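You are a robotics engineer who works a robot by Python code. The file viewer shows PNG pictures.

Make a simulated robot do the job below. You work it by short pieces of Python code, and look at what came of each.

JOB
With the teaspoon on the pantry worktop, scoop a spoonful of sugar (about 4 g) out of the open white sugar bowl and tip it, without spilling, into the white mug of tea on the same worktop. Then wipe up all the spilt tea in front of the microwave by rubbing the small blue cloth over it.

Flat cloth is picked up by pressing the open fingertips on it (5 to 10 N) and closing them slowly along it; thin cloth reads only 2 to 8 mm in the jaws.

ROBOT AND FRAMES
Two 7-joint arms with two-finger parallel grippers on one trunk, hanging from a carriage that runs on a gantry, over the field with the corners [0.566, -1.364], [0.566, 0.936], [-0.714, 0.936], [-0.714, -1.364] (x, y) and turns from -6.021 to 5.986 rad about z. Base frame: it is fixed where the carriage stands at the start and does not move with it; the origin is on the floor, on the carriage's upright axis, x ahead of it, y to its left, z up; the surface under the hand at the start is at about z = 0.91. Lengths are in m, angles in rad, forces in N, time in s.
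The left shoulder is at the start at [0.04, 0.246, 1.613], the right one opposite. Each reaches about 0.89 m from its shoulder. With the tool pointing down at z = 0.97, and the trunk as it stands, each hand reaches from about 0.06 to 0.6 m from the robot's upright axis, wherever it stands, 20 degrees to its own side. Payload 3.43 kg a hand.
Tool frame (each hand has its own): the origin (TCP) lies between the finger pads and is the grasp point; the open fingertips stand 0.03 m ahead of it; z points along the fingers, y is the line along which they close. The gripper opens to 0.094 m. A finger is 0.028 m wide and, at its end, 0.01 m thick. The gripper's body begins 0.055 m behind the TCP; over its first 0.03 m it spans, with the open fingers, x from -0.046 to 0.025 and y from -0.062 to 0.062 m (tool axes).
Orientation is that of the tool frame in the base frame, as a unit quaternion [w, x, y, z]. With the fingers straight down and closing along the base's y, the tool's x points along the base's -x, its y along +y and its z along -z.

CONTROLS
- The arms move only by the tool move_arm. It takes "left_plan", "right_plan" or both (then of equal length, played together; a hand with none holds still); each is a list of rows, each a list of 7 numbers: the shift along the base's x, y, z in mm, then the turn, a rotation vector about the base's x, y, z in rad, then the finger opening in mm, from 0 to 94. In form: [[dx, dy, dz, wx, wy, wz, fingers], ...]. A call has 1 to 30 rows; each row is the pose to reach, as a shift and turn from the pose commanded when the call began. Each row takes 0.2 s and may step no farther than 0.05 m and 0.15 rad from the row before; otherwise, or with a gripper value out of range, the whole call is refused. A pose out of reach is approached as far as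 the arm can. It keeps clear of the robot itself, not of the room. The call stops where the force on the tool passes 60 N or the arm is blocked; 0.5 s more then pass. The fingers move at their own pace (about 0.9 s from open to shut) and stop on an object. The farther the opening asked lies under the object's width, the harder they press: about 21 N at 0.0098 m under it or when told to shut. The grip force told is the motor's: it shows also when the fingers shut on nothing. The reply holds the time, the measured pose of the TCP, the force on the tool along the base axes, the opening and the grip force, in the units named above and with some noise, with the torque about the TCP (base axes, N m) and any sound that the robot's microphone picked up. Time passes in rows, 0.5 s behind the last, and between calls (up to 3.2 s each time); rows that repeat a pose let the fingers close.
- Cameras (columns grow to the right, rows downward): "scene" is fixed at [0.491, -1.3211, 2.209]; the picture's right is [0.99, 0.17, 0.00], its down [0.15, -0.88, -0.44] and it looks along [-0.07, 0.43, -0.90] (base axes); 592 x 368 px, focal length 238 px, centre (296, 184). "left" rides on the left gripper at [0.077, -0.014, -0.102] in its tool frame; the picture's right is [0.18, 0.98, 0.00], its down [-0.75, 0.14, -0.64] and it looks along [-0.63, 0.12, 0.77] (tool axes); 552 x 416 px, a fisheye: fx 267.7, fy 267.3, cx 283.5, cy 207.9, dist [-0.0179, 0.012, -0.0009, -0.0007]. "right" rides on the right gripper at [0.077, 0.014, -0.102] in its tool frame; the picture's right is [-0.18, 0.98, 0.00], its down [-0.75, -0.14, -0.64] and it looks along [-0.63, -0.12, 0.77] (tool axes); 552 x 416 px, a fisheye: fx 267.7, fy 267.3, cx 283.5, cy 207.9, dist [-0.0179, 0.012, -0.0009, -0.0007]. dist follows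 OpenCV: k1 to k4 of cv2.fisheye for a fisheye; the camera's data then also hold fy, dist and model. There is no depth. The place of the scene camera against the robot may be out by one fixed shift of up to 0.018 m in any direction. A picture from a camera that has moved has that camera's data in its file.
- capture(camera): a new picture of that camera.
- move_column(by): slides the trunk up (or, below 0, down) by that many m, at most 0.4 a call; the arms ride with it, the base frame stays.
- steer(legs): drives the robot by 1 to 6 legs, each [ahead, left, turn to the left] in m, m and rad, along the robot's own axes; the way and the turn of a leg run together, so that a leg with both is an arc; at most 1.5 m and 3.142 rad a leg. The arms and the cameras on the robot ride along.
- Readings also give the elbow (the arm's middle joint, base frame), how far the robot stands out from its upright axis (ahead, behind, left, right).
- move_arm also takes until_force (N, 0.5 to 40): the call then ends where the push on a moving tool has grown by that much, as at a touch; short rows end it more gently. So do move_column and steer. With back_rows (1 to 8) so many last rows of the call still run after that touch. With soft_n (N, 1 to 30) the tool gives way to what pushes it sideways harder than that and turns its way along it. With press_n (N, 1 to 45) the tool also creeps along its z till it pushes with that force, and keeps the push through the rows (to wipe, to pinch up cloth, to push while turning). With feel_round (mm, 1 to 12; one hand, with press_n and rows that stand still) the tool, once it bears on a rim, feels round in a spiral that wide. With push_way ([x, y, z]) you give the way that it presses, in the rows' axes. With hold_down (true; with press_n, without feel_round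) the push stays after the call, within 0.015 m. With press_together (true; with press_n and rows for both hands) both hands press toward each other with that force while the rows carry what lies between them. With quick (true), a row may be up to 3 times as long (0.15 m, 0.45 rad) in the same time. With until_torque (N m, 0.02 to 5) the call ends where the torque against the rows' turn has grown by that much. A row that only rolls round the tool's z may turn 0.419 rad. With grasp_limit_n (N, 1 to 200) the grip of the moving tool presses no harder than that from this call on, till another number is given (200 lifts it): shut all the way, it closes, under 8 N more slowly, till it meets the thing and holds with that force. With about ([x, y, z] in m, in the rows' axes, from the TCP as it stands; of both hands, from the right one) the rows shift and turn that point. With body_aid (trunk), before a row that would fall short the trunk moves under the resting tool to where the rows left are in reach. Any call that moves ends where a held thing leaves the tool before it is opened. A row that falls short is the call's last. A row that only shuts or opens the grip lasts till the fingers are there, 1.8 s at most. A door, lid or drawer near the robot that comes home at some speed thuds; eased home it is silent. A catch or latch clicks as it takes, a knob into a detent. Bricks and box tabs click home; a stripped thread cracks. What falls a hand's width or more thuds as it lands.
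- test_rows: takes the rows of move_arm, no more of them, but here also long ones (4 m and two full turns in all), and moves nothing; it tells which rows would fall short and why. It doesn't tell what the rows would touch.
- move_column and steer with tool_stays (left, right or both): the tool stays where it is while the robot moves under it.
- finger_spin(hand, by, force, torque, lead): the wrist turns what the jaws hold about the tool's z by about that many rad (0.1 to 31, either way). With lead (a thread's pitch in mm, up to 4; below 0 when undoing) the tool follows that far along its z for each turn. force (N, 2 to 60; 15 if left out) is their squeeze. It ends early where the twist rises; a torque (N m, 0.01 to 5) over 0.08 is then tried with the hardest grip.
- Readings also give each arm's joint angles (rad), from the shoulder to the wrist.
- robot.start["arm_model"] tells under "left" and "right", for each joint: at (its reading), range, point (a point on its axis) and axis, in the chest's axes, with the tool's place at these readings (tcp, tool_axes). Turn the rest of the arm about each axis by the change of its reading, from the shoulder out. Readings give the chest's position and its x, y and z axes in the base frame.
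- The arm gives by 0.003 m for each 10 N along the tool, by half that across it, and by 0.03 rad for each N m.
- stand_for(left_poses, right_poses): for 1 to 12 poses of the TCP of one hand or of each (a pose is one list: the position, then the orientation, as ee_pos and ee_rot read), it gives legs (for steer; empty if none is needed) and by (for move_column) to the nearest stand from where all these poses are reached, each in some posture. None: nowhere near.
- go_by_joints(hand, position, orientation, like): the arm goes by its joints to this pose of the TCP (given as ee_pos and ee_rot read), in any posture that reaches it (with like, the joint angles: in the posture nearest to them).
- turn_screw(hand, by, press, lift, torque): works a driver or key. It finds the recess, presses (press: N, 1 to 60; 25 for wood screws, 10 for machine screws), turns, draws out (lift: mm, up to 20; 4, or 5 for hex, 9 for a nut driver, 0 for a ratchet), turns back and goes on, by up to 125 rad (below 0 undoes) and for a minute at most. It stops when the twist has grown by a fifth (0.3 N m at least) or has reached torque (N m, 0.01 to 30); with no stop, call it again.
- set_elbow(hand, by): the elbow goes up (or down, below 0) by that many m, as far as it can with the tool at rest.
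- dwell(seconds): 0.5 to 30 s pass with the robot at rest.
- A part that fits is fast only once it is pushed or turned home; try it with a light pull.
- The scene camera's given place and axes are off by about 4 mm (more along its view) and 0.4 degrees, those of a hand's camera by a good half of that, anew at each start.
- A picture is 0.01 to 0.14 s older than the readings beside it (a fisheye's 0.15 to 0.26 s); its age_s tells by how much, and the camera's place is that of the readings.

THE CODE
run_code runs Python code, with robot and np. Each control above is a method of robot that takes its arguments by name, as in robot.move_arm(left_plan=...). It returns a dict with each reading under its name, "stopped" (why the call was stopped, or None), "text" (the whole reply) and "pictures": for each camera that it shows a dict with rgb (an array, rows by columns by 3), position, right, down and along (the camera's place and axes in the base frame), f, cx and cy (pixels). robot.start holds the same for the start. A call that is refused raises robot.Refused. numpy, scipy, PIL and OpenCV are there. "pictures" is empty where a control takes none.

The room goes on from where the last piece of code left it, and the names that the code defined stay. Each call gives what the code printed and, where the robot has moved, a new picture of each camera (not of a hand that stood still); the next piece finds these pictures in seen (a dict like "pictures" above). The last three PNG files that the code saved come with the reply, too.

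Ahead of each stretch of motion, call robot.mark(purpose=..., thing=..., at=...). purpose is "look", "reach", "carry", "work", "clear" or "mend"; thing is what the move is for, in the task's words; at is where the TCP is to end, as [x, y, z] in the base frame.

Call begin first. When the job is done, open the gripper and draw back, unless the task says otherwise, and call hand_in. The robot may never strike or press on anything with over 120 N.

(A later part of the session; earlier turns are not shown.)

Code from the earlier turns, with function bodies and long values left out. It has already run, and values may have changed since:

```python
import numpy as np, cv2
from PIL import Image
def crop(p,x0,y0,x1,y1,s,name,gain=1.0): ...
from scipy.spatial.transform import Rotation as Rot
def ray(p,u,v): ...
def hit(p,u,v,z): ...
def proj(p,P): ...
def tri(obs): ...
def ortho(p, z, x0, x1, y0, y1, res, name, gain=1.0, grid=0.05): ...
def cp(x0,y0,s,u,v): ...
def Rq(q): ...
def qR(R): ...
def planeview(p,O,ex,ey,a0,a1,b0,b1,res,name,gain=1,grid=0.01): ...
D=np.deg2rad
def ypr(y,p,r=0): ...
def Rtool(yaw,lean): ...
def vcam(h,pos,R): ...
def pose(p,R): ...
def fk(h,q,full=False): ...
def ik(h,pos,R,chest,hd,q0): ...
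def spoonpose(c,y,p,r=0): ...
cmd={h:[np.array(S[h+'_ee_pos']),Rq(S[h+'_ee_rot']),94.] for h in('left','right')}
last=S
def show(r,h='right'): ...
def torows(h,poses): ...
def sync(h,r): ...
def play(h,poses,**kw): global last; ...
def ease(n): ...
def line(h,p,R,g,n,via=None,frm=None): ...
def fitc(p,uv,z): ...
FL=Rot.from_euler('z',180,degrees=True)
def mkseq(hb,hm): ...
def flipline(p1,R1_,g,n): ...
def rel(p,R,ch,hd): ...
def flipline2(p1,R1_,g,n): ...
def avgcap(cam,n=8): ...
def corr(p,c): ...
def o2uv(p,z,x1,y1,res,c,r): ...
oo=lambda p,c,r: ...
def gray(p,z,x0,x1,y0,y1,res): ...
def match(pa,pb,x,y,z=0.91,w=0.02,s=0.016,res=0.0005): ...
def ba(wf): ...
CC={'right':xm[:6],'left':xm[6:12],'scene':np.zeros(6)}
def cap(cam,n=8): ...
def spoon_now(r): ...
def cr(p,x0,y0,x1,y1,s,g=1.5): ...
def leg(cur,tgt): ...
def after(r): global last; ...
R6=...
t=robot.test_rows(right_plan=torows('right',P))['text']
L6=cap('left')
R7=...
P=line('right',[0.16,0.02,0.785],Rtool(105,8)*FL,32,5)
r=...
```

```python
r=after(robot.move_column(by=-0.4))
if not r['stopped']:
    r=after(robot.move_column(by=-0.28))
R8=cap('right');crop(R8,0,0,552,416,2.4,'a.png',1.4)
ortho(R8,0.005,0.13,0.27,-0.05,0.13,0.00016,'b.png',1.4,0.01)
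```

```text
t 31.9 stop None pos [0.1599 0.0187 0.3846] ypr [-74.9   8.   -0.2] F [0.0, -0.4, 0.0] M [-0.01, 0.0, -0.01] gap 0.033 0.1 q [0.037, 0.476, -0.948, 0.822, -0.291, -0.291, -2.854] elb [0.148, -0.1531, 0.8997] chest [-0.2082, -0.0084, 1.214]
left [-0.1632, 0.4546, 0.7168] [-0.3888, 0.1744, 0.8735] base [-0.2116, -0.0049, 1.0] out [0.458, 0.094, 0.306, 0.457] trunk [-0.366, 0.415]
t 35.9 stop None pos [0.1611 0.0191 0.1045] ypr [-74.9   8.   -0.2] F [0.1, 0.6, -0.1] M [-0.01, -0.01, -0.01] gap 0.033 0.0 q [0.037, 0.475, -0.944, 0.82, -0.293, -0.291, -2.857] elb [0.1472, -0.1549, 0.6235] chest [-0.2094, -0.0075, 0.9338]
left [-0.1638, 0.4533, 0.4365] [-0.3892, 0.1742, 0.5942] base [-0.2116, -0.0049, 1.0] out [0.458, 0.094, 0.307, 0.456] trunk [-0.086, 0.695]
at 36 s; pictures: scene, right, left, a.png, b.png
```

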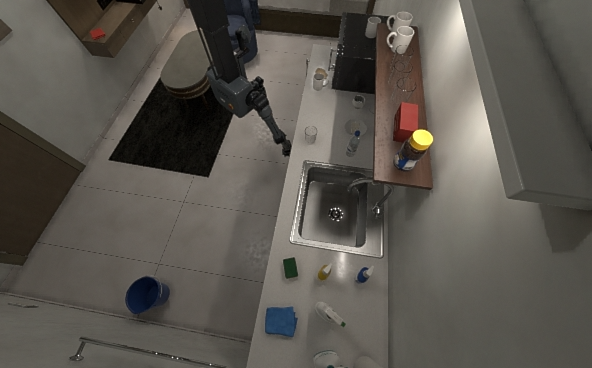

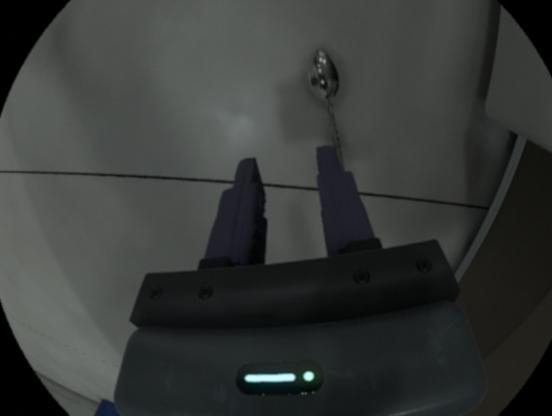

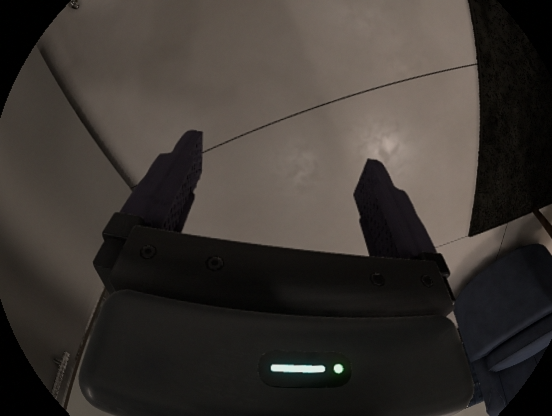

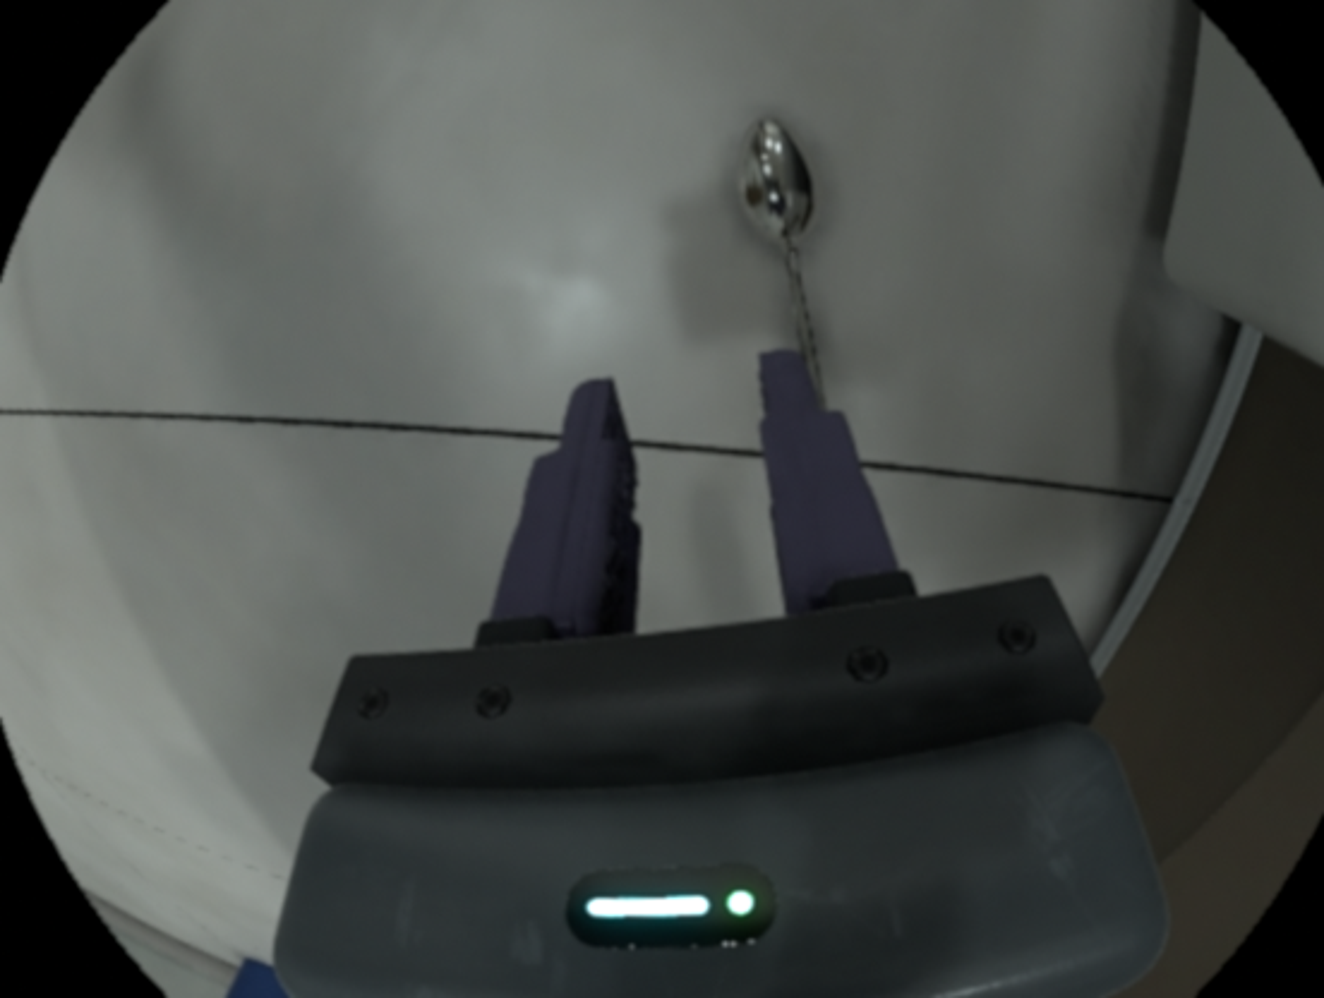

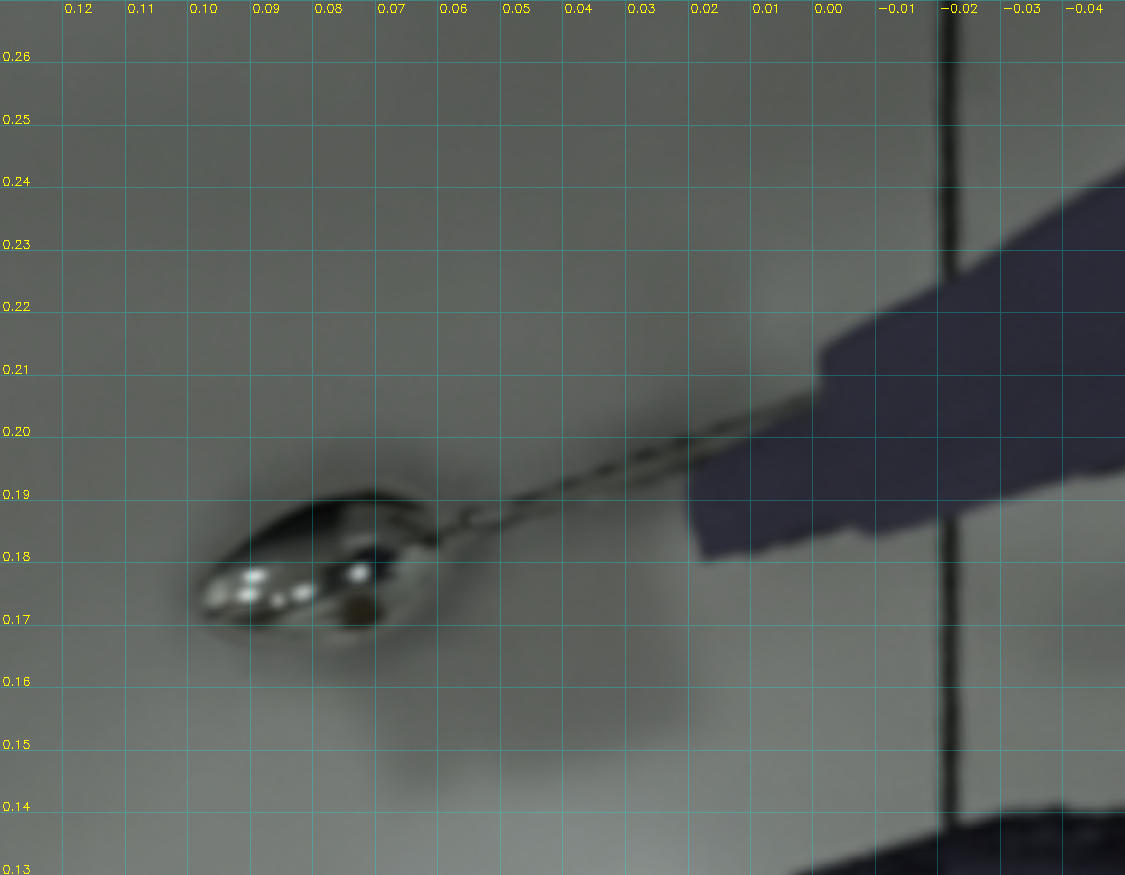

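```python
P=line('right',[0.197,0.024,0.115],Rtool(107,6)*FL,32,4)
r=play('right',P)
R9=cap('right',14);R8c=R8
crop(R9,220,10,380,230,5,'a.png',2.0)
ortho(R9,0.005,0.13,0.27,-0.05,0.13,0.00016,'b.png',1.8,0.01);print(R8['position'],R9['position'])
```

```text
t 37.1 stop None pos [0.1965 0.0238 0.116 ] ypr [-73.1   5.8   0.3] F [-0.2, 1.0, -0.1] M [0.0, 0.02, 0.01] gap 0.033 0.0 q [0.143, 0.536, -1.093, 0.819, -0.347, -0.276, -2.742] elb [0.1757, -0.1378, 0.6331] chest [-0.2091, -0.0074, 0.9323]
[0.1528 0.0877 0.2172] [0.1855 0.0953 0.2258]
at 37 s; pictures: scene, right, a.png, b.png
```

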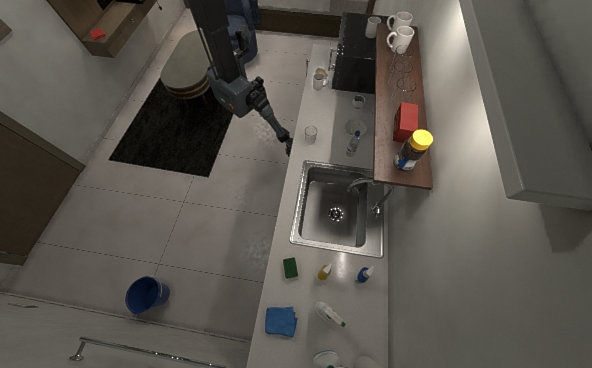

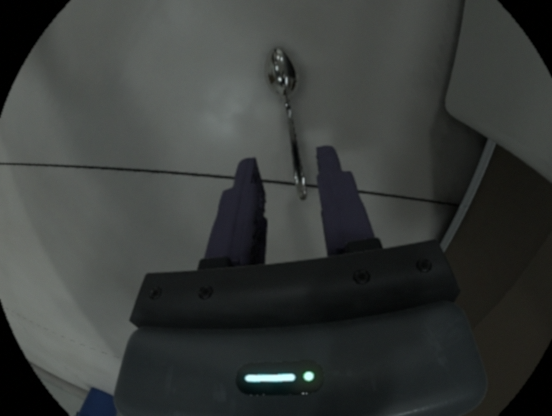

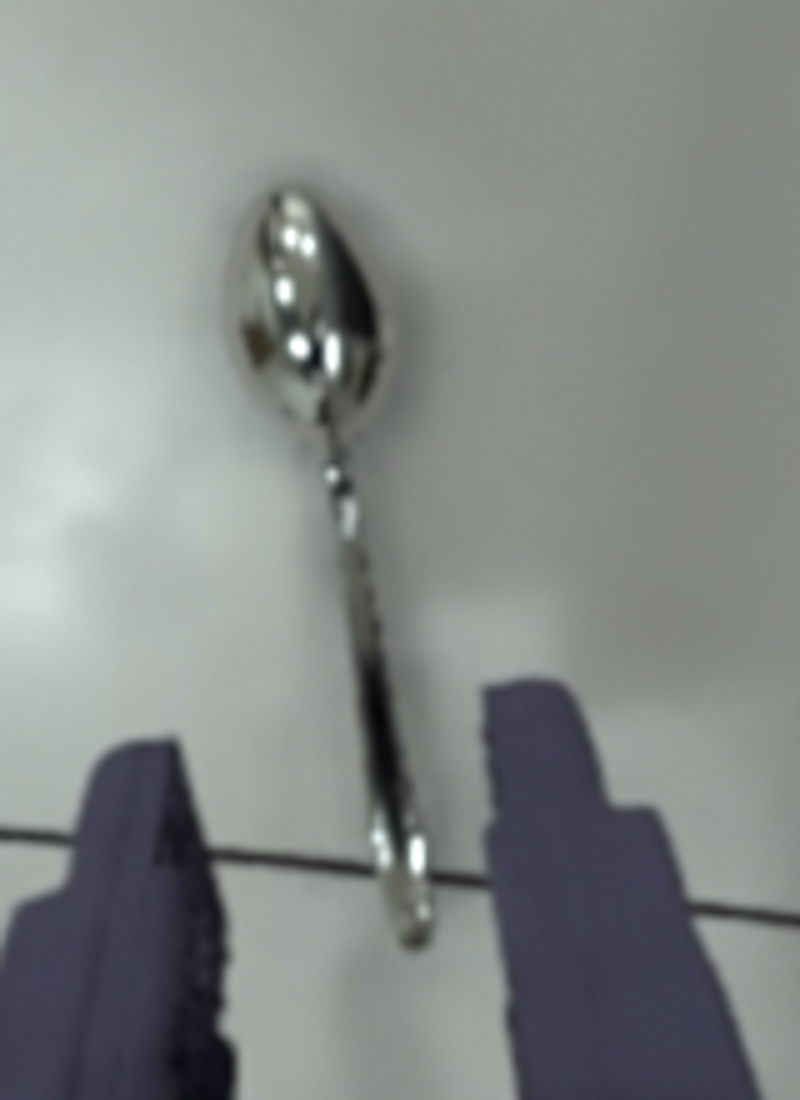

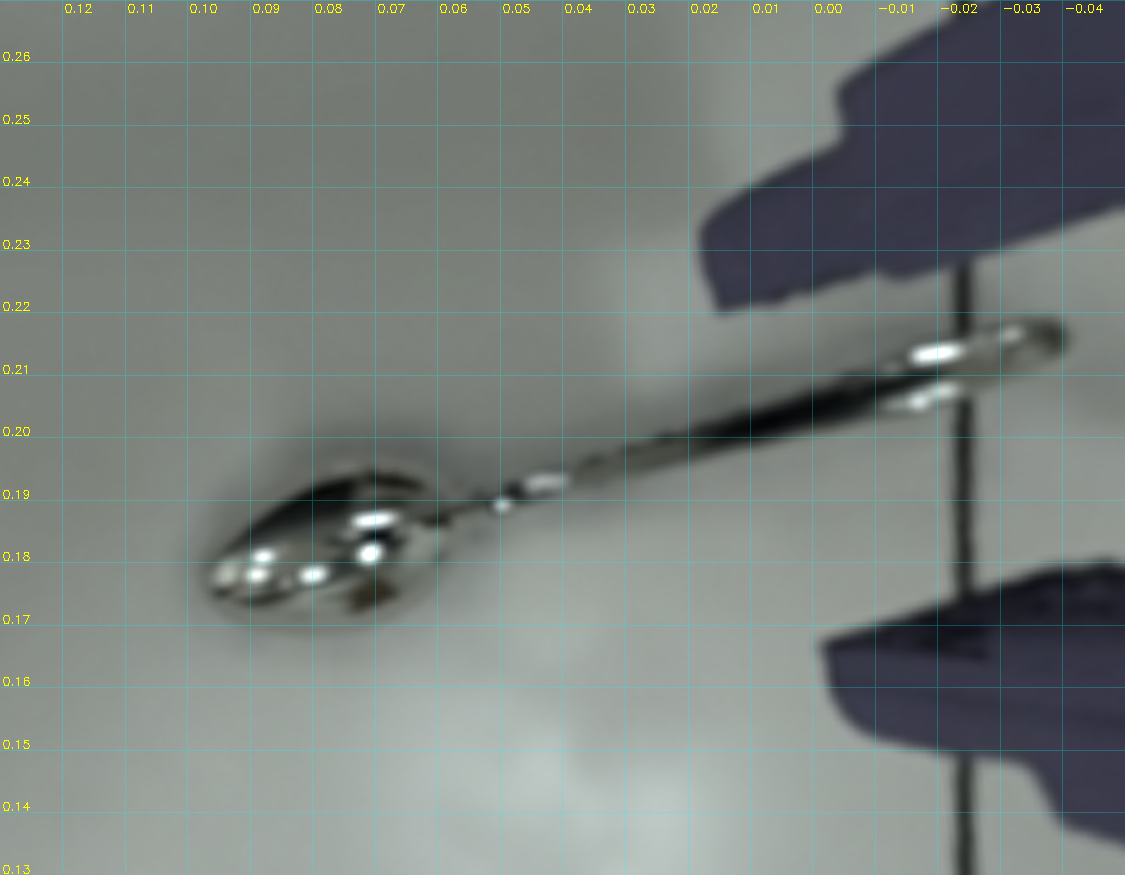

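```python
r=after(robot.move_column(by=-0.06))
R10=cap('right',14)
crop(R10,200,0,380,260,4,'a.png',2.0)
ortho(R10,0.005,0.13,0.27,-0.06,0.12,0.00016,'b.png',1.8,0.01);print(R10['position'])
```

```text
t 38.4 stop None pos [0.1954 0.0245 0.0558] ypr [-73.1   5.8   0.3] F [-0.1, 0.4, 0.0] M [0.01, 0.02, 0.04] gap 0.033 0.1 q [0.145, 0.532, -1.096, 0.813, -0.346, -0.274, -2.74] elb [0.1753, -0.137, 0.5737] chest [-0.2085, -0.008, 0.8731]
left [-0.1625, 0.4537, 0.3757] [-0.3887, 0.1705, 0.5357] base [-0.2115, -0.0049, 1.0] out [0.458, 0.094, 0.305, 0.471] trunk [-0.026, 0.755]
[0.1855 0.095  0.1655]
at 38 s; pictures: scene, right, left, a.png, b.png
```

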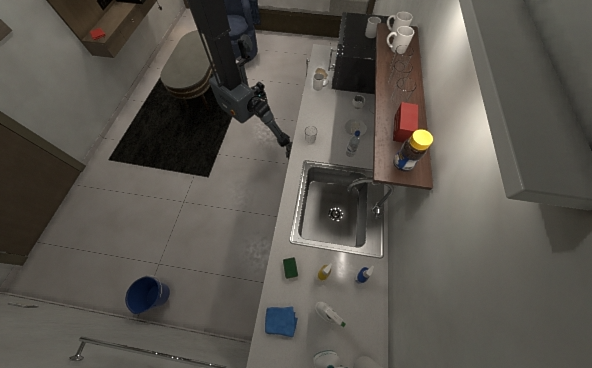

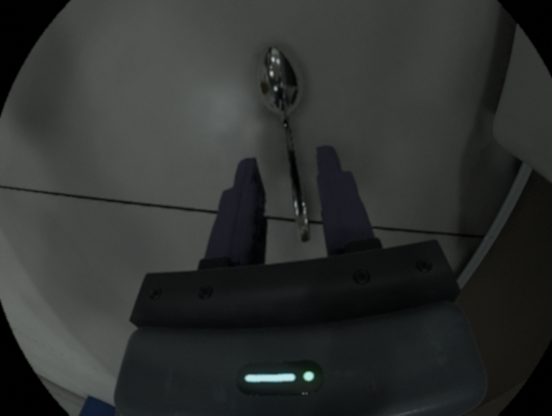

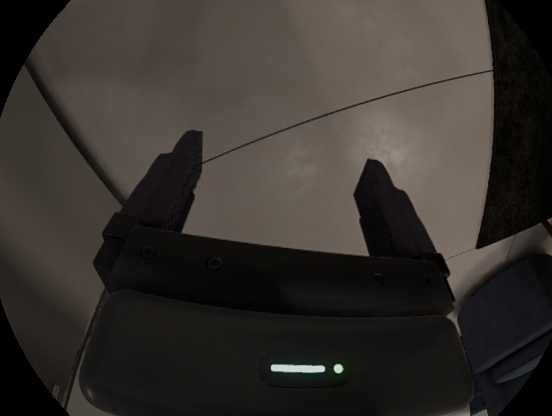

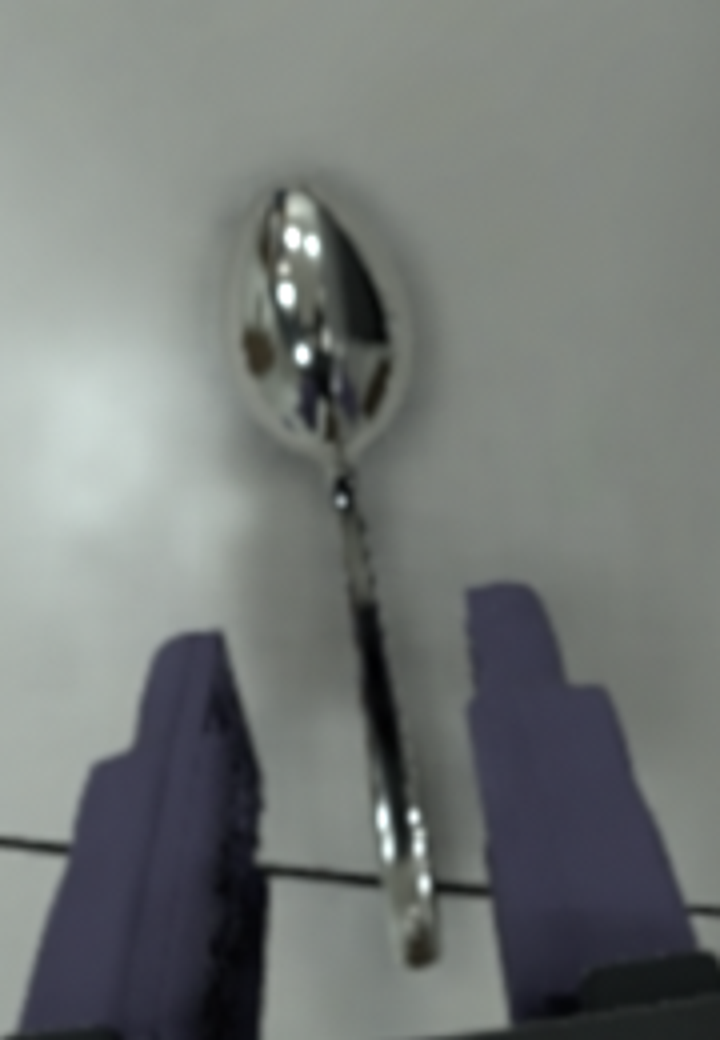

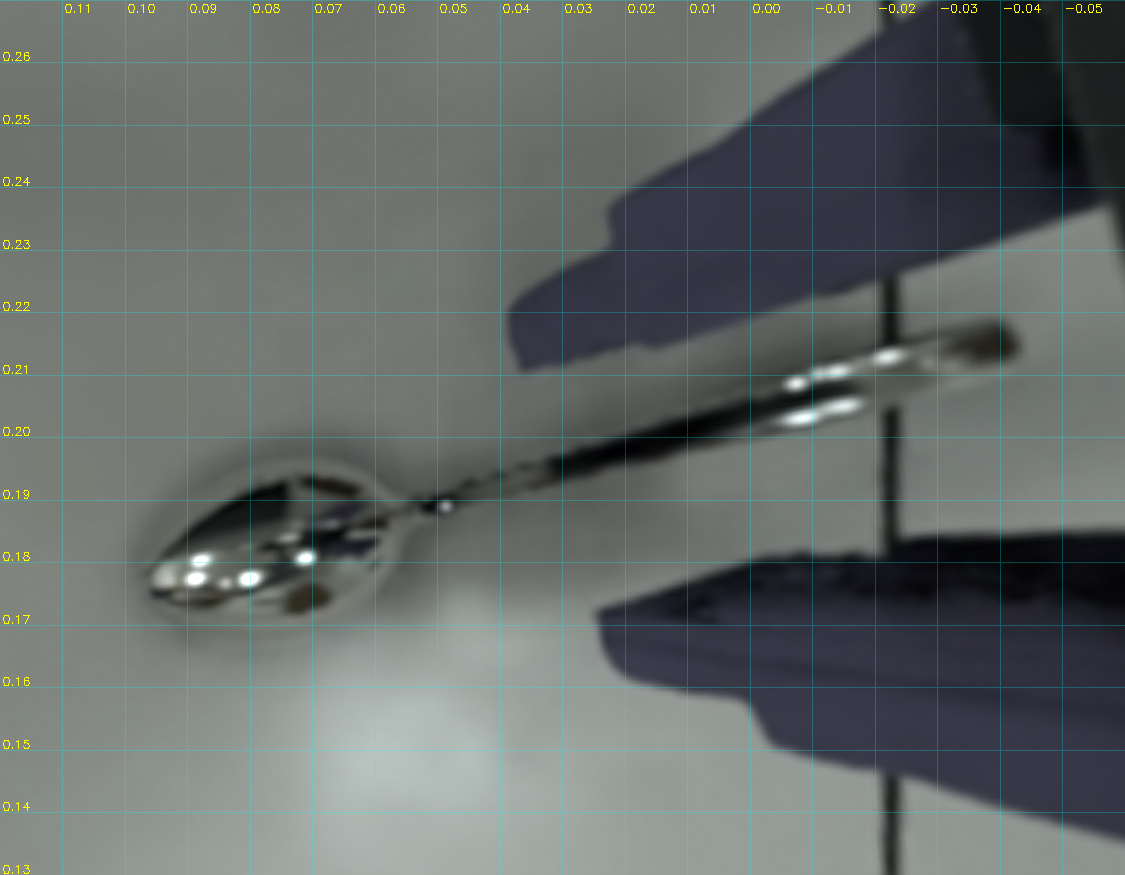

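```python
ef=np.array([0.2133,-0.034,0]);uf=ypr(106,0).apply([1,0,0]);vf=np.cross([0,0,1],uf)
pf=ef+uf*0.039+[0,0,0.0315];Rf=Rtool(106,0)*FL
P=line('right',pf+[0,0,0.004],Rf,24,5)+[(pf+[0,0,0.004-0.001*i],Rf,24) for i in range(1,5)]
print(robot.test_rows(right_plan=torows('right',P))['text'])
r=play('right',P,until_force=3)
R11=cap('right',12)
i1=planeview(R11,ef+[0,0,0.013],uf,-vf,-0.015,0.15,-0.025,0.025,0.00014,None,2.2)
pt=np.array(r['right_ee_pos'])+Rq(r['right_ee_rot']).apply([0,0,0.03]);print((pt-ef)@uf,(pt-ef)@vf,pt[2])
Image.fromarray(i1).save('b.png');crop(R11,200,0,380,260,4,'a.png',2.0)
```

```text
every row is in reach
t 40.8 stop None pos [0.2023 0.0043 0.0323] ypr [-74.    0.1  -0.1] F [0.1, 0.3, 0.3] M [0.01, -0.02, -0.01] gap 0.024 0.2 q [0.22, 0.419, -1.194, 0.557, -0.365, -0.225, -2.704] elb [0.1579, -0.1003, 0.562] chest [-0.209, -0.0075, 0.8729]
0.039896230091364074 5.306569713930542e-05 0.0023000599516789615
at 41 s; pictures: scene, right, b.png, a.png
```

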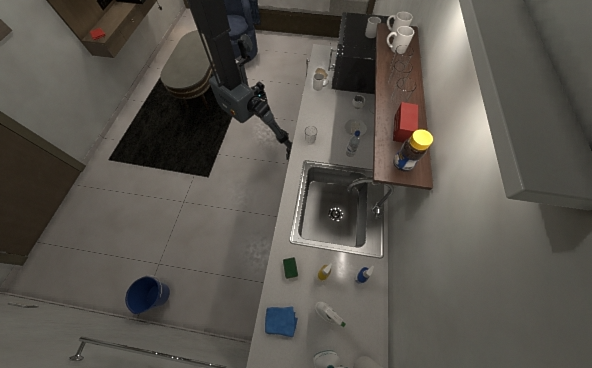

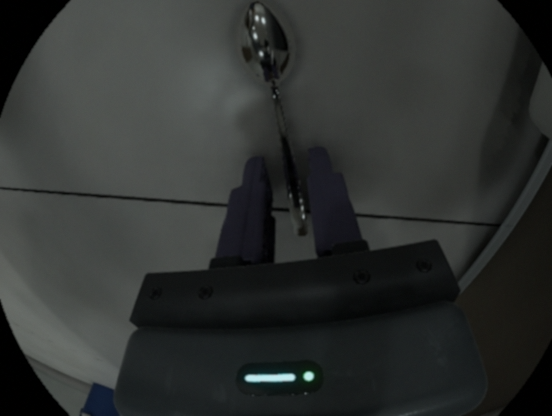

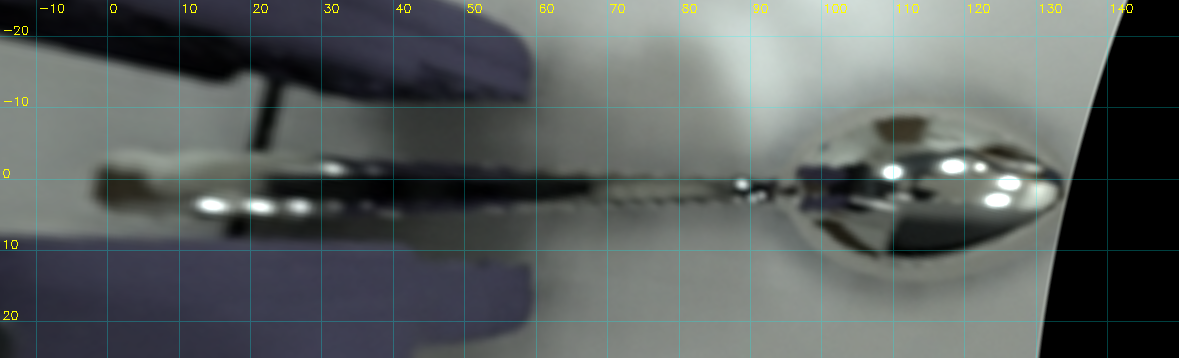

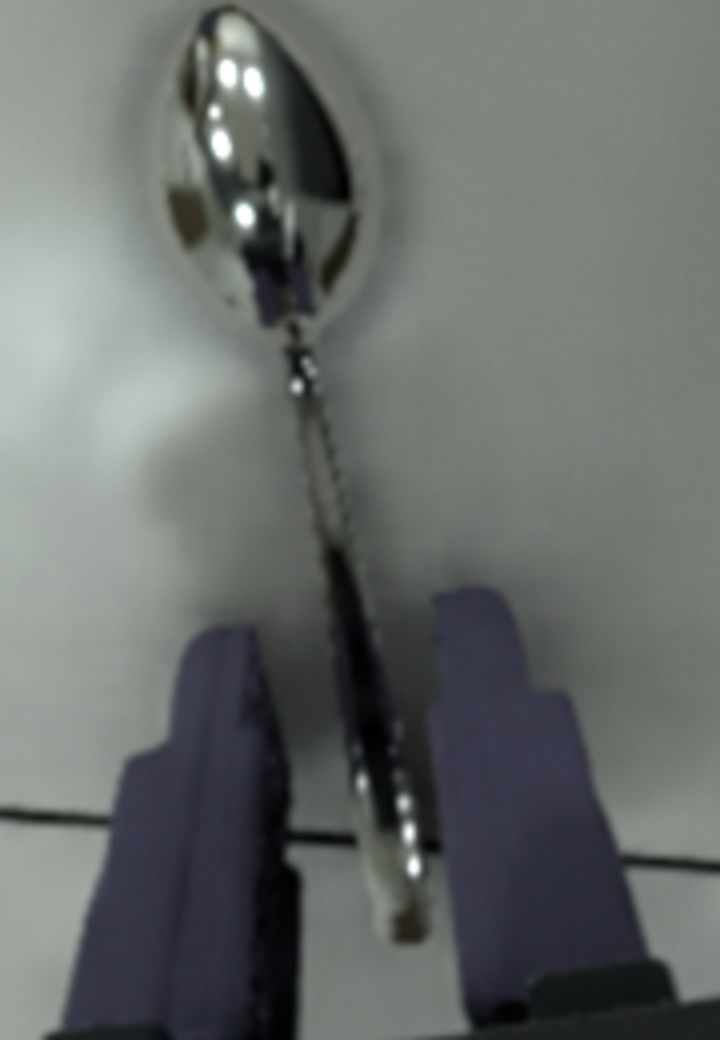

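```python
p_,R_,_=cmd['right']
r=play('right',[(p_,R_,0)],grasp_limit_n=7.9)
R12=cap('right',10)
ims=[cr(R12,220,0,350,260,3.5,2.2)]
if r['right_finger_gap']>0.004:
    r=play('right',line('right',p_+[0,0,0.012],R_,0,5))
    R13=cap('right',10);ims.append(cr(R13,220,0,350,260,3.5,2.2))
Image.fromarray(np.hstack(ims)).save('a.png')
```

```text
t 42.4 stop None pos [0.2024 0.0027 0.0321] ypr [-73.9   0.2   0. ] F [-0.2, 0.8, -0.1] M [0.01, 0.02, 0.02] gap 0.0072 14.1 q [0.218, 0.421, -1.194, 0.559, -0.363, -0.225, -2.704] elb [0.1539, -0.1021, 0.5615] chest [-0.2089, -0.0075, 0.8729]
t 43.7 stop None pos [0.2026 0.0029 0.0425] ypr [-74.    0.1   0.1] F [-0.4, 0.0, 0.5] M [-0.01, -0.01, -0.05] gap 0.0074 13.5 q [0.197, 0.489, -1.189, 0.695, -0.375, -0.286, -2.672] elb [0.1728, -0.1175, 0.568] chest [-0.2093, -0.0065, 0.8735]
at 44 s; pictures: scene, right, a.png
```

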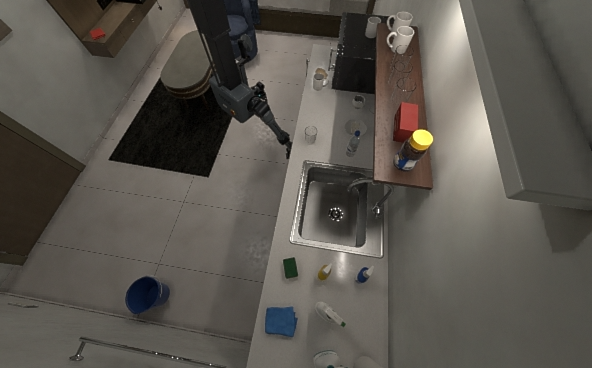

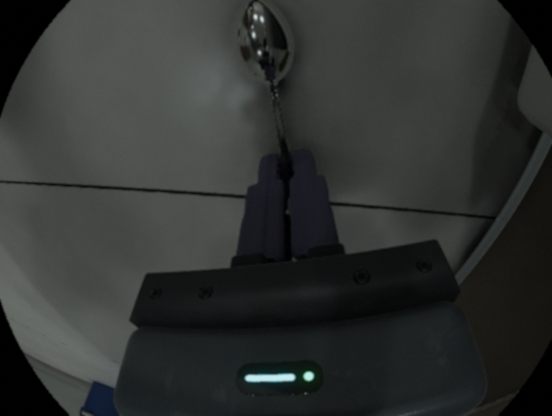

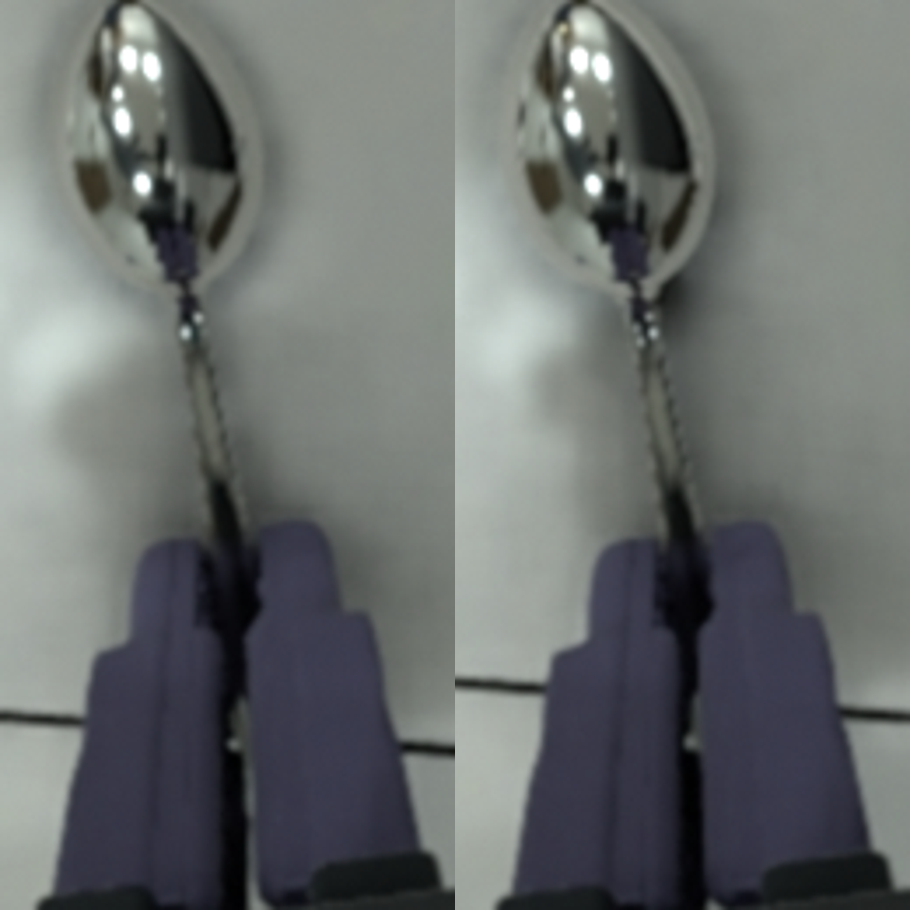

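```python
def Rflat(yaw,pitch=0,roll=0):
    # tool z along the heading; at roll 0 the tool's y points down and the camera is on the right
    B=Rot.from_matrix(np.array([[0,-1,0],[0,0,-1],[1,0,0.]]).T)
    return ypr(yaw,pitch,roll)*B
ch=np.array(r['chest position']);hd=np.rad2deg(r['robot x, y, heading'][2]);Zc=ypr(hd,0)
sync('left',r)
for hrel in(-45,-60,-75):
    hh=hd+hrel;uh=ypr(hh,0).apply([1,0,0])
    pr=ch+Zc.apply([0.32,-0.03,-0.57]);Rr=Rtool(hh,0)*FL
    pl_=pr-uh*0.048+[0,0,-0.0165]
    for roll in(180,):
        PR=line('right',pr,Rr,0,27)
        PL=line('left',pl_-uh*0.06,Rflat(hh,0,roll),24,27)
        PR+=[PR[-1]];PL+=[(pl_,Rflat(hh,0,roll),24)]
        print(hrel,roll,np.rad2deg((Rflat(hh,0,roll)*cmd['left'][1].inv()).magnitude()),robot.test_rows(right_plan=torows('right',PR),left_plan=torows('left',PL))['text'])
        q=np.array(r['left_joint angles'])
        for i,(p,R,g) in enumerate(PL):
            q,er,PP=ik('left',p,R,ch,D(hd),q)
            if i%9==0:print('  ',q.round(2),round(er,4),PP[3].round(2))
```

```text
-45 180 148.5029086259343 every row is in reach
   [-0.07  0.03 -0.14  1.82  0.06 -1.71  0.05] 0.0 [-0.4   0.17  0.53]
   [ 0.07  0.66 -1.2   1.95  0.75 -1.09 -0.02] 0.0001 [-0.53  0.29  0.59]
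   [ 0.08  0.55 -1.68  1.48  1.16 -0.04 -0.57] 0.0 [-0.51  0.26  0.57]
   [ 0.19  0.32 -1.81  1.02  1.13  0.37 -0.71] 0.0 [-0.43  0.25  0.55]
-60 180 158.80413848434128 every row is in reach
   [-0.07  0.03 -0.13  1.82  0.06 -1.71  0.05] 0.0 [-0.4   0.17  0.53]
   [-0.22  0.56 -0.78  1.97  0.45 -0.92 -0.14] 0.0 [-0.55  0.21  0.58]
   [-0.15  0.64 -1.17  1.55  0.61  0.29 -0.69] 0.0 [-0.56  0.23  0.59]
   [ 0.12  0.46 -1.41  1.16  0.5   0.71 -1.03] 0.0 [-0.48  0.26  0.56]
-75 180 169.29662246861747 every row is in reach
   [-0.08  0.02 -0.13  1.82  0.06 -1.71  0.04] 0.0 [-0.4   0.17  0.53]
   [-0.39  0.39 -0.43  1.97  0.11 -0.8  -0.22] 0.0 [-0.54  0.14  0.57]
   [-0.25  0.6  -0.77  1.51  0.04  0.48 -0.85] 0.0 [-0.57  0.21  0.59]
   [ 0.18  0.47 -1.21  1.11 -0.11  0.87 -1.33] 0.0 [-0.47  0.29  0.57]
at 44 s; pictures: scene
```

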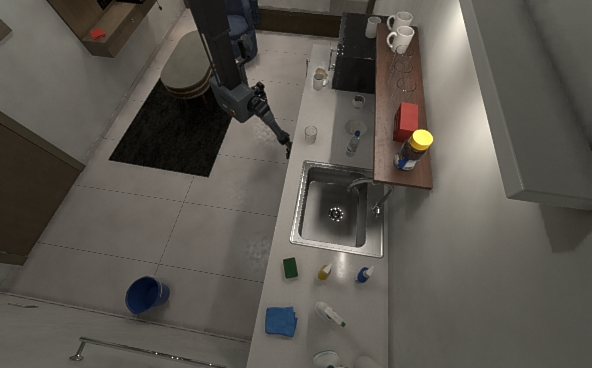

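```python
def play2(PL,PR,**kw):
    global last
    r=robot.move_arm(left_plan=torows('left',PL),right_plan=torows('right',PR),**kw);last=r
    for h,P in(('left',PL),('right',PR)):
        cmd[h]=[np.array(P[-1][0],float),P[-1][1],P[-1][2]]
        if r['stopped']:sync(h,r)
        show(r,h)
    return r
robot.mark(purpose='mend',thing='teaspoon: hand it over to turn it face up',at=[-0.16,0.245,0.30])
r=after(robot.steer(legs=[leg(np.array(r['robot x, y, heading']),[-0.36,-0.005,1.0])]))
if not r['stopped'] and r['right_finger_gap']>0.005:
    ch=np.array(r['chest position']);hd=np.rad2deg(r['robot x, y, heading'][2]);Zc=ypr(hd,0)
    hh=hd-60;uh=ypr(hh,0).apply([1,0,0]);vh=np.cross([0,0,1],uh)
    pr=ch+Zc.apply([0.32,-0.03,-0.57]);Rr=Rtool(hh,0)*FL;pl_=pr-uh*0.048+[0,0,-0.0165]
    PR=line('right',pr,Rr,0,27);PL=line('left',pl_-uh*0.055,Rflat(hh,0,180),26,27)
    t=robot.test_rows(right_plan=torows('right',PR),left_plan=torows('left',PL))['text'];print(t)
    if 'every row' in t: r=play2(PL,PR)
R14=cap('right',10);L14=cap('left',10)
crop(R14,160,0,420,280,3.5,'a.png',2);crop(L14,160,40,420,300,4,'b.png',2.5)
```

```text
t 45.6 stop None pos [0.0518 0.0014 0.0425] ypr [-74.2   0.3  -0.4] F [-0.9, 0.3, -1.4] M [0.0, 0.0, 0.02] gap 0.0074 13.4 q [0.199, 0.487, -1.187, 0.691, -0.382, -0.281, -2.672] elb [0.0233, -0.1202, 0.5706] chest [-0.3576, -0.0069, 0.874]
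left [-0.3125, 0.4538, 0.3764] [-0.5387, 0.1719, 0.534] base [-0.3552, -0.005, 0.998] out [0.457, 0.094, 0.308, 0.45] trunk [-0.027, 0.754]
every row is in reach
t 51.4 stop None pos [-0.2601  0.2519  0.2889] ypr [-92.9  -0.1  90.1] F [0.6, 0.0, -1.5] M [0.01, 0.0, 0.0] gap 0.0272 0.1 q [0.112, 0.564, -1.51, 1.199, 0.656, 0.74, -0.93] elb [-0.6514, 0.2754, 0.5726] chest [-0.3572, -0.0068, 0.8731]
t 51.4 stop None pos [-0.1554  0.2455  0.3033] ypr [177.4  -0.2   0.1] F [-0.5, 0.3, -1.7] M [0.03, 0.03, 0.03] gap 0.0074 13.7 q [-0.08, 0.054, -0.567, 1.648, -0.393, -1.55, -1.14] elb [-0.1262, -0.1081, 0.5318] chest [-0.3572, -0.0068, 0.8731]
at 51 s; pictures: scene, right, left, a.png, b.png
```

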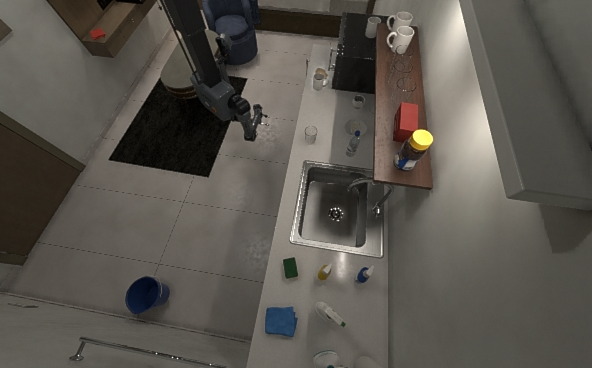

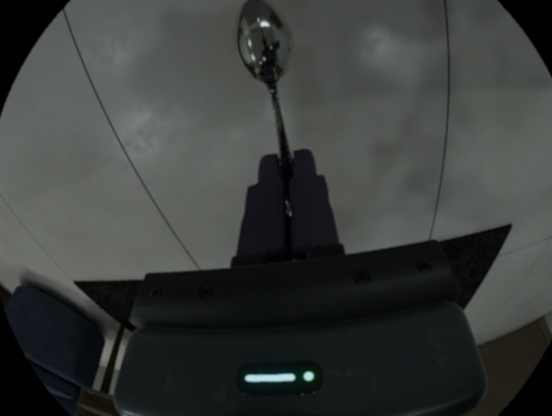

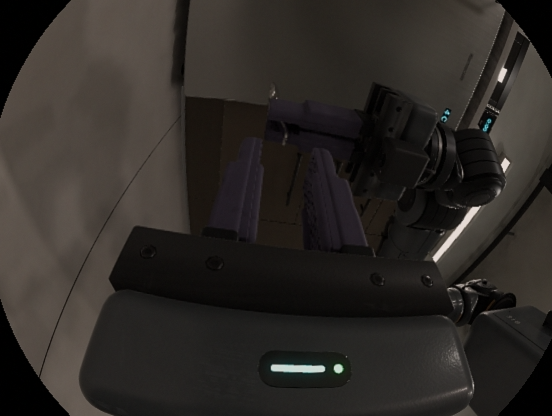

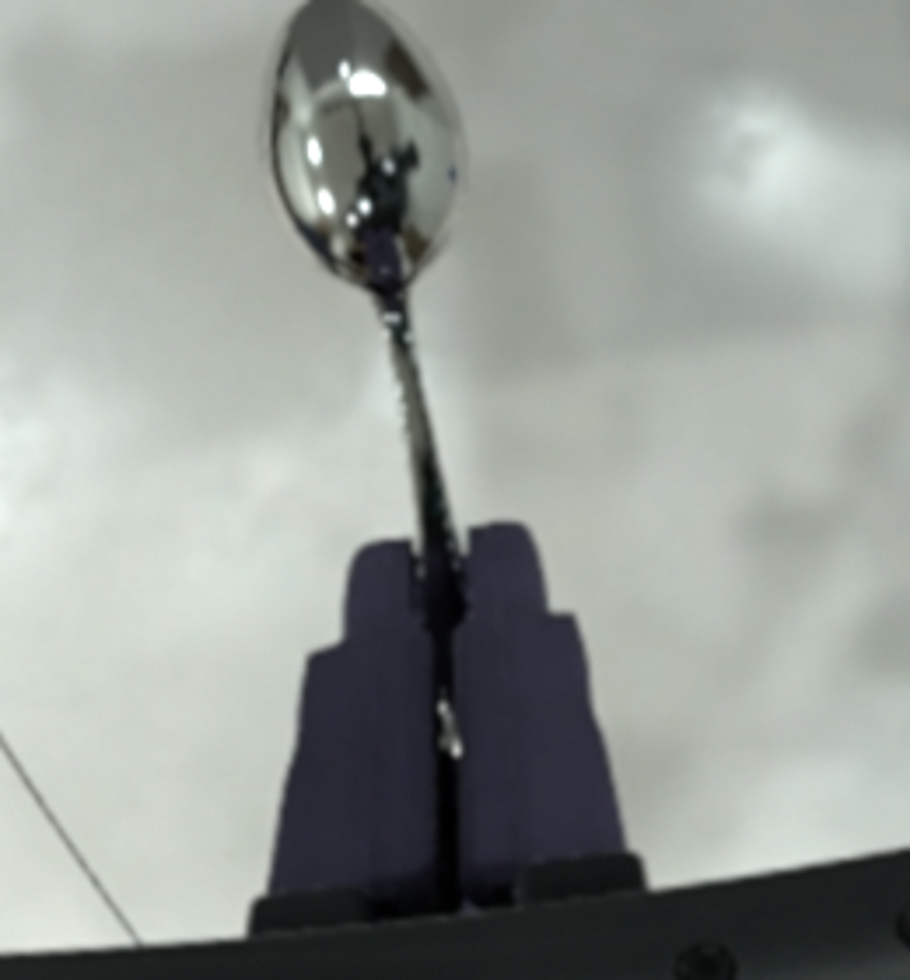

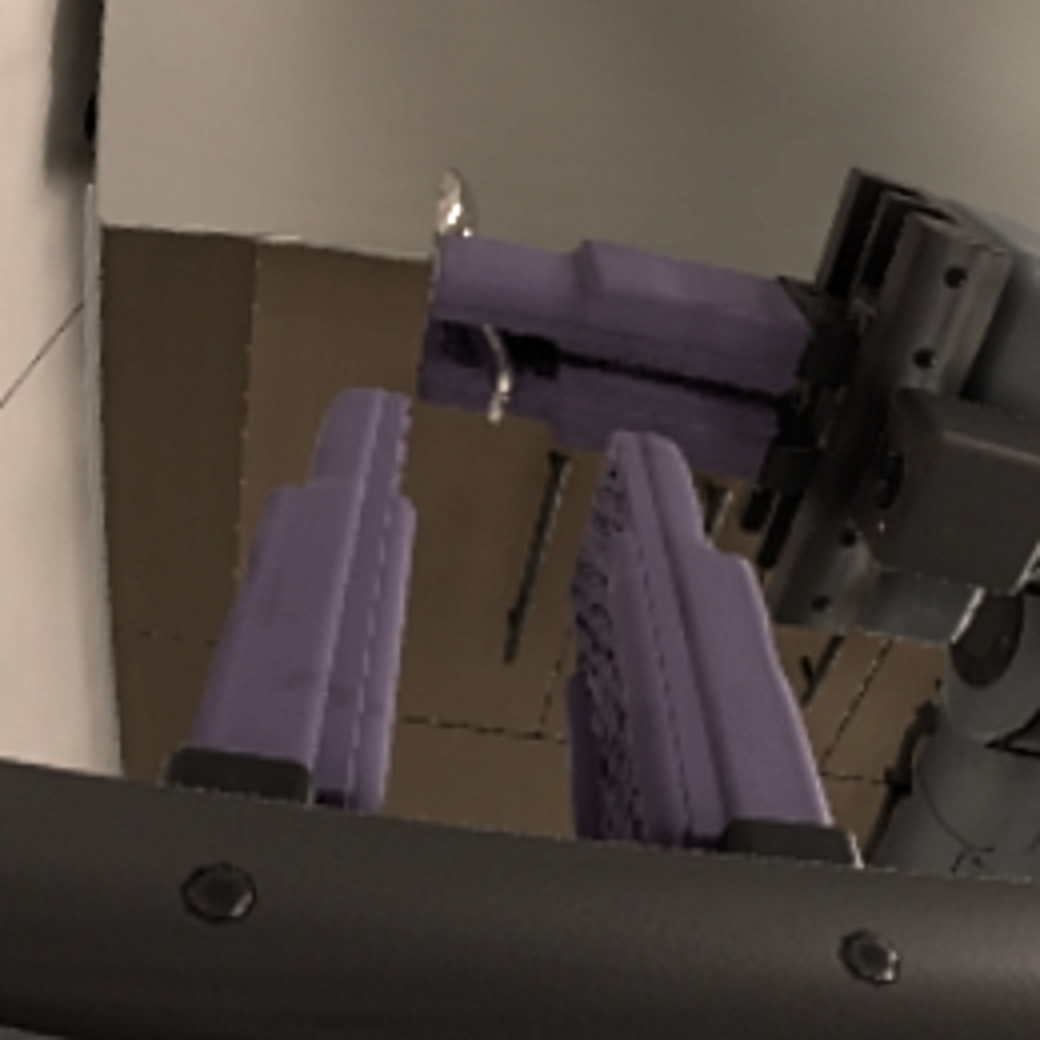

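```python
L14=cap('left',20)
prm=np.array(r['right_ee_pos']);plm=np.array(r['left_ee_pos'])
O=prm-uh*0.04+[0,0,-0.032]
i1=planeview(L14,O,uh,[0,0,-1],-0.06,0.15,-0.05,0.02,0.00016,None,3)
Image.fromarray(i1).save('a.png')
print((plm-O)@uh,(plm-O)@vh,(plm-O)[2])
# overlay of the right fingers' corners
im=cr(L14,240,70,330,170,10,3).copy();Rm=Rq(r['right_ee_rot'])
for x in(-0.014,0.014):
    for y in(-0.0137,-0.0037,0.0037):
        u,v=proj(L14,prm+Rm.apply([x,y,0.03]));cv2.circle(im,(int((u+.5-240)*10),int((v+.5-70)*10)),3,(0,255,0),-1)
Rm=Rq(r['left_ee_rot'])
for x in(-0.014,0.014):
    for y in(-0.0136,0.0136):
        u,v=proj(L14,plm+Rm.apply([x,y,0.03]));cv2.circle(im,(int((u+.5-240)*10),int((v+.5-70)*10)),3,(255,255,0),-1)
Image.fromarray(im).save('b.png')
```

```text
-0.06488805499177881 0.001243350329385826 0.017600000000000005
at 51 s; pictures: a.png, b.png
```

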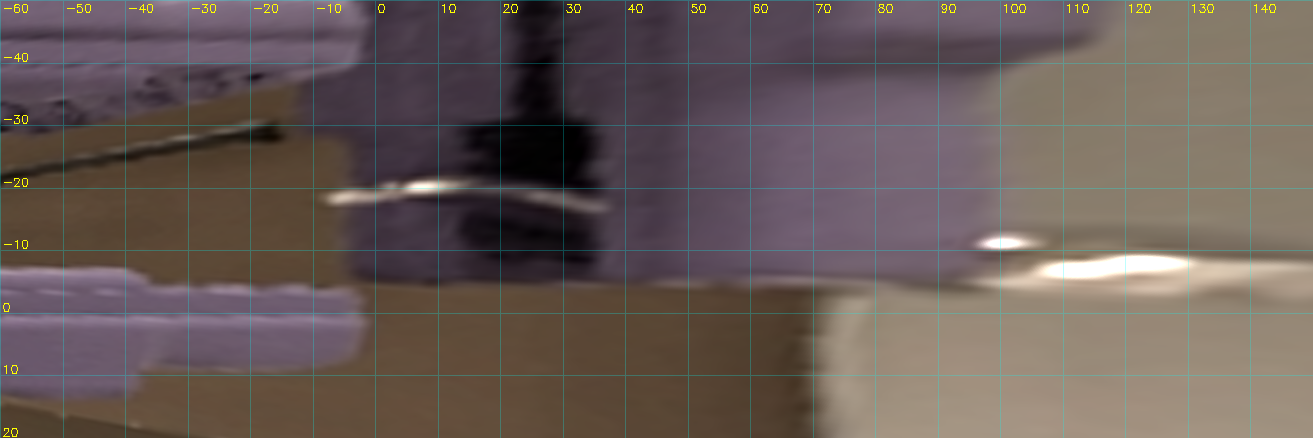

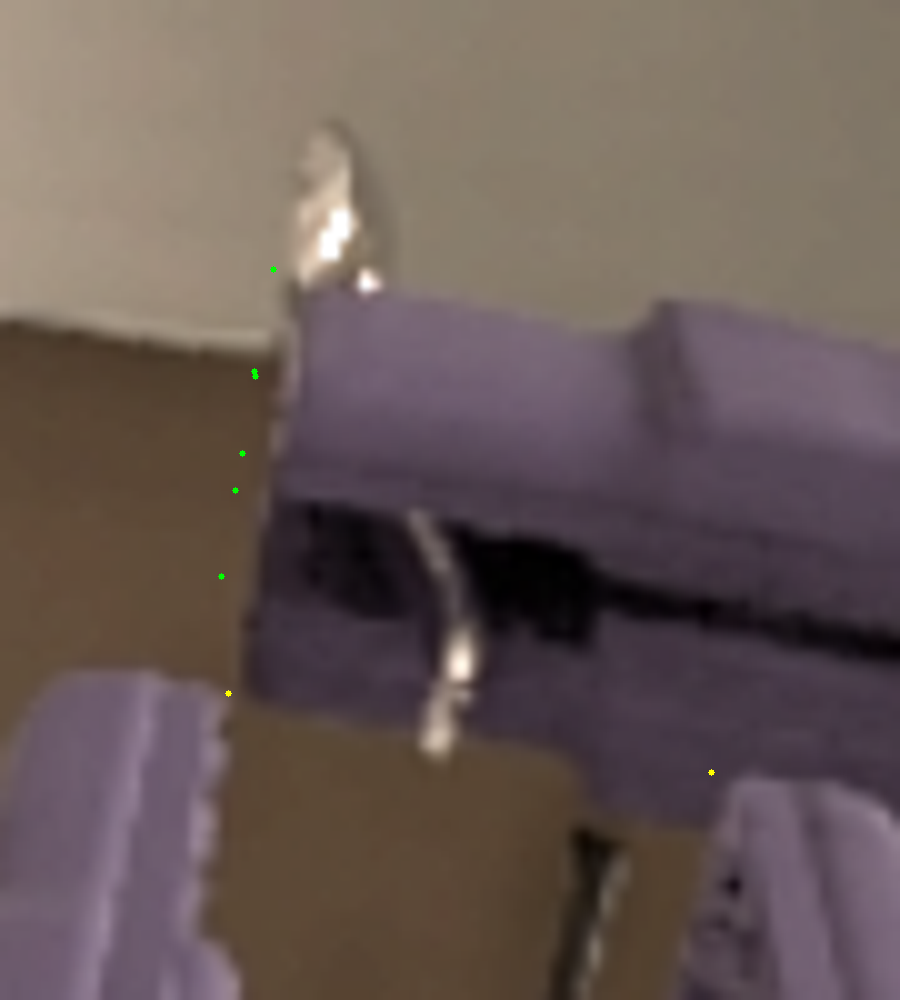

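```python
p_,R_,_=cmd['left']
tg=p_+uh*0.0565+[0,0,0.0012]-vh*0.001
r=play('left',line('left',tg,R_,16,8),until_force=3)
L15=cap('left',14);R15=cap('right',6)
plm=np.array(r['left_ee_pos']);print((plm-O)@uh,(plm-O)@vh,(plm-O)[2])
crop(L15,235,80,335,215,8,'a.png',3)
tl=corr(vcam('left',[0,0,0],Rot.identity()),CC['left']);tl['rgb']=L15['rgb']
planeview(tl,[0,0,0],[0,0,1],[0,-1,0],-0.02,0.17,-0.03,0.03,0.00016,'b.png',3)
```

```text
t 54.3 stop None pos [-0.2025  0.247   0.2886] ypr [-92.9  -0.2  90.2] F [0.0, 0.8, -0.2] M [0.03, 0.0, -0.04] gap 0.0153 0.0 q [0.162, 0.459, -1.506, 1.152, 0.602, 0.679, -0.949] elb [-0.6149, 0.2718, 0.561] chest [-0.3574, -0.007, 0.8731]
-0.007116777659538907 -0.0008180849476533775 0.017300000000000038
at 54 s; pictures: scene, left, a.png, b.png
```

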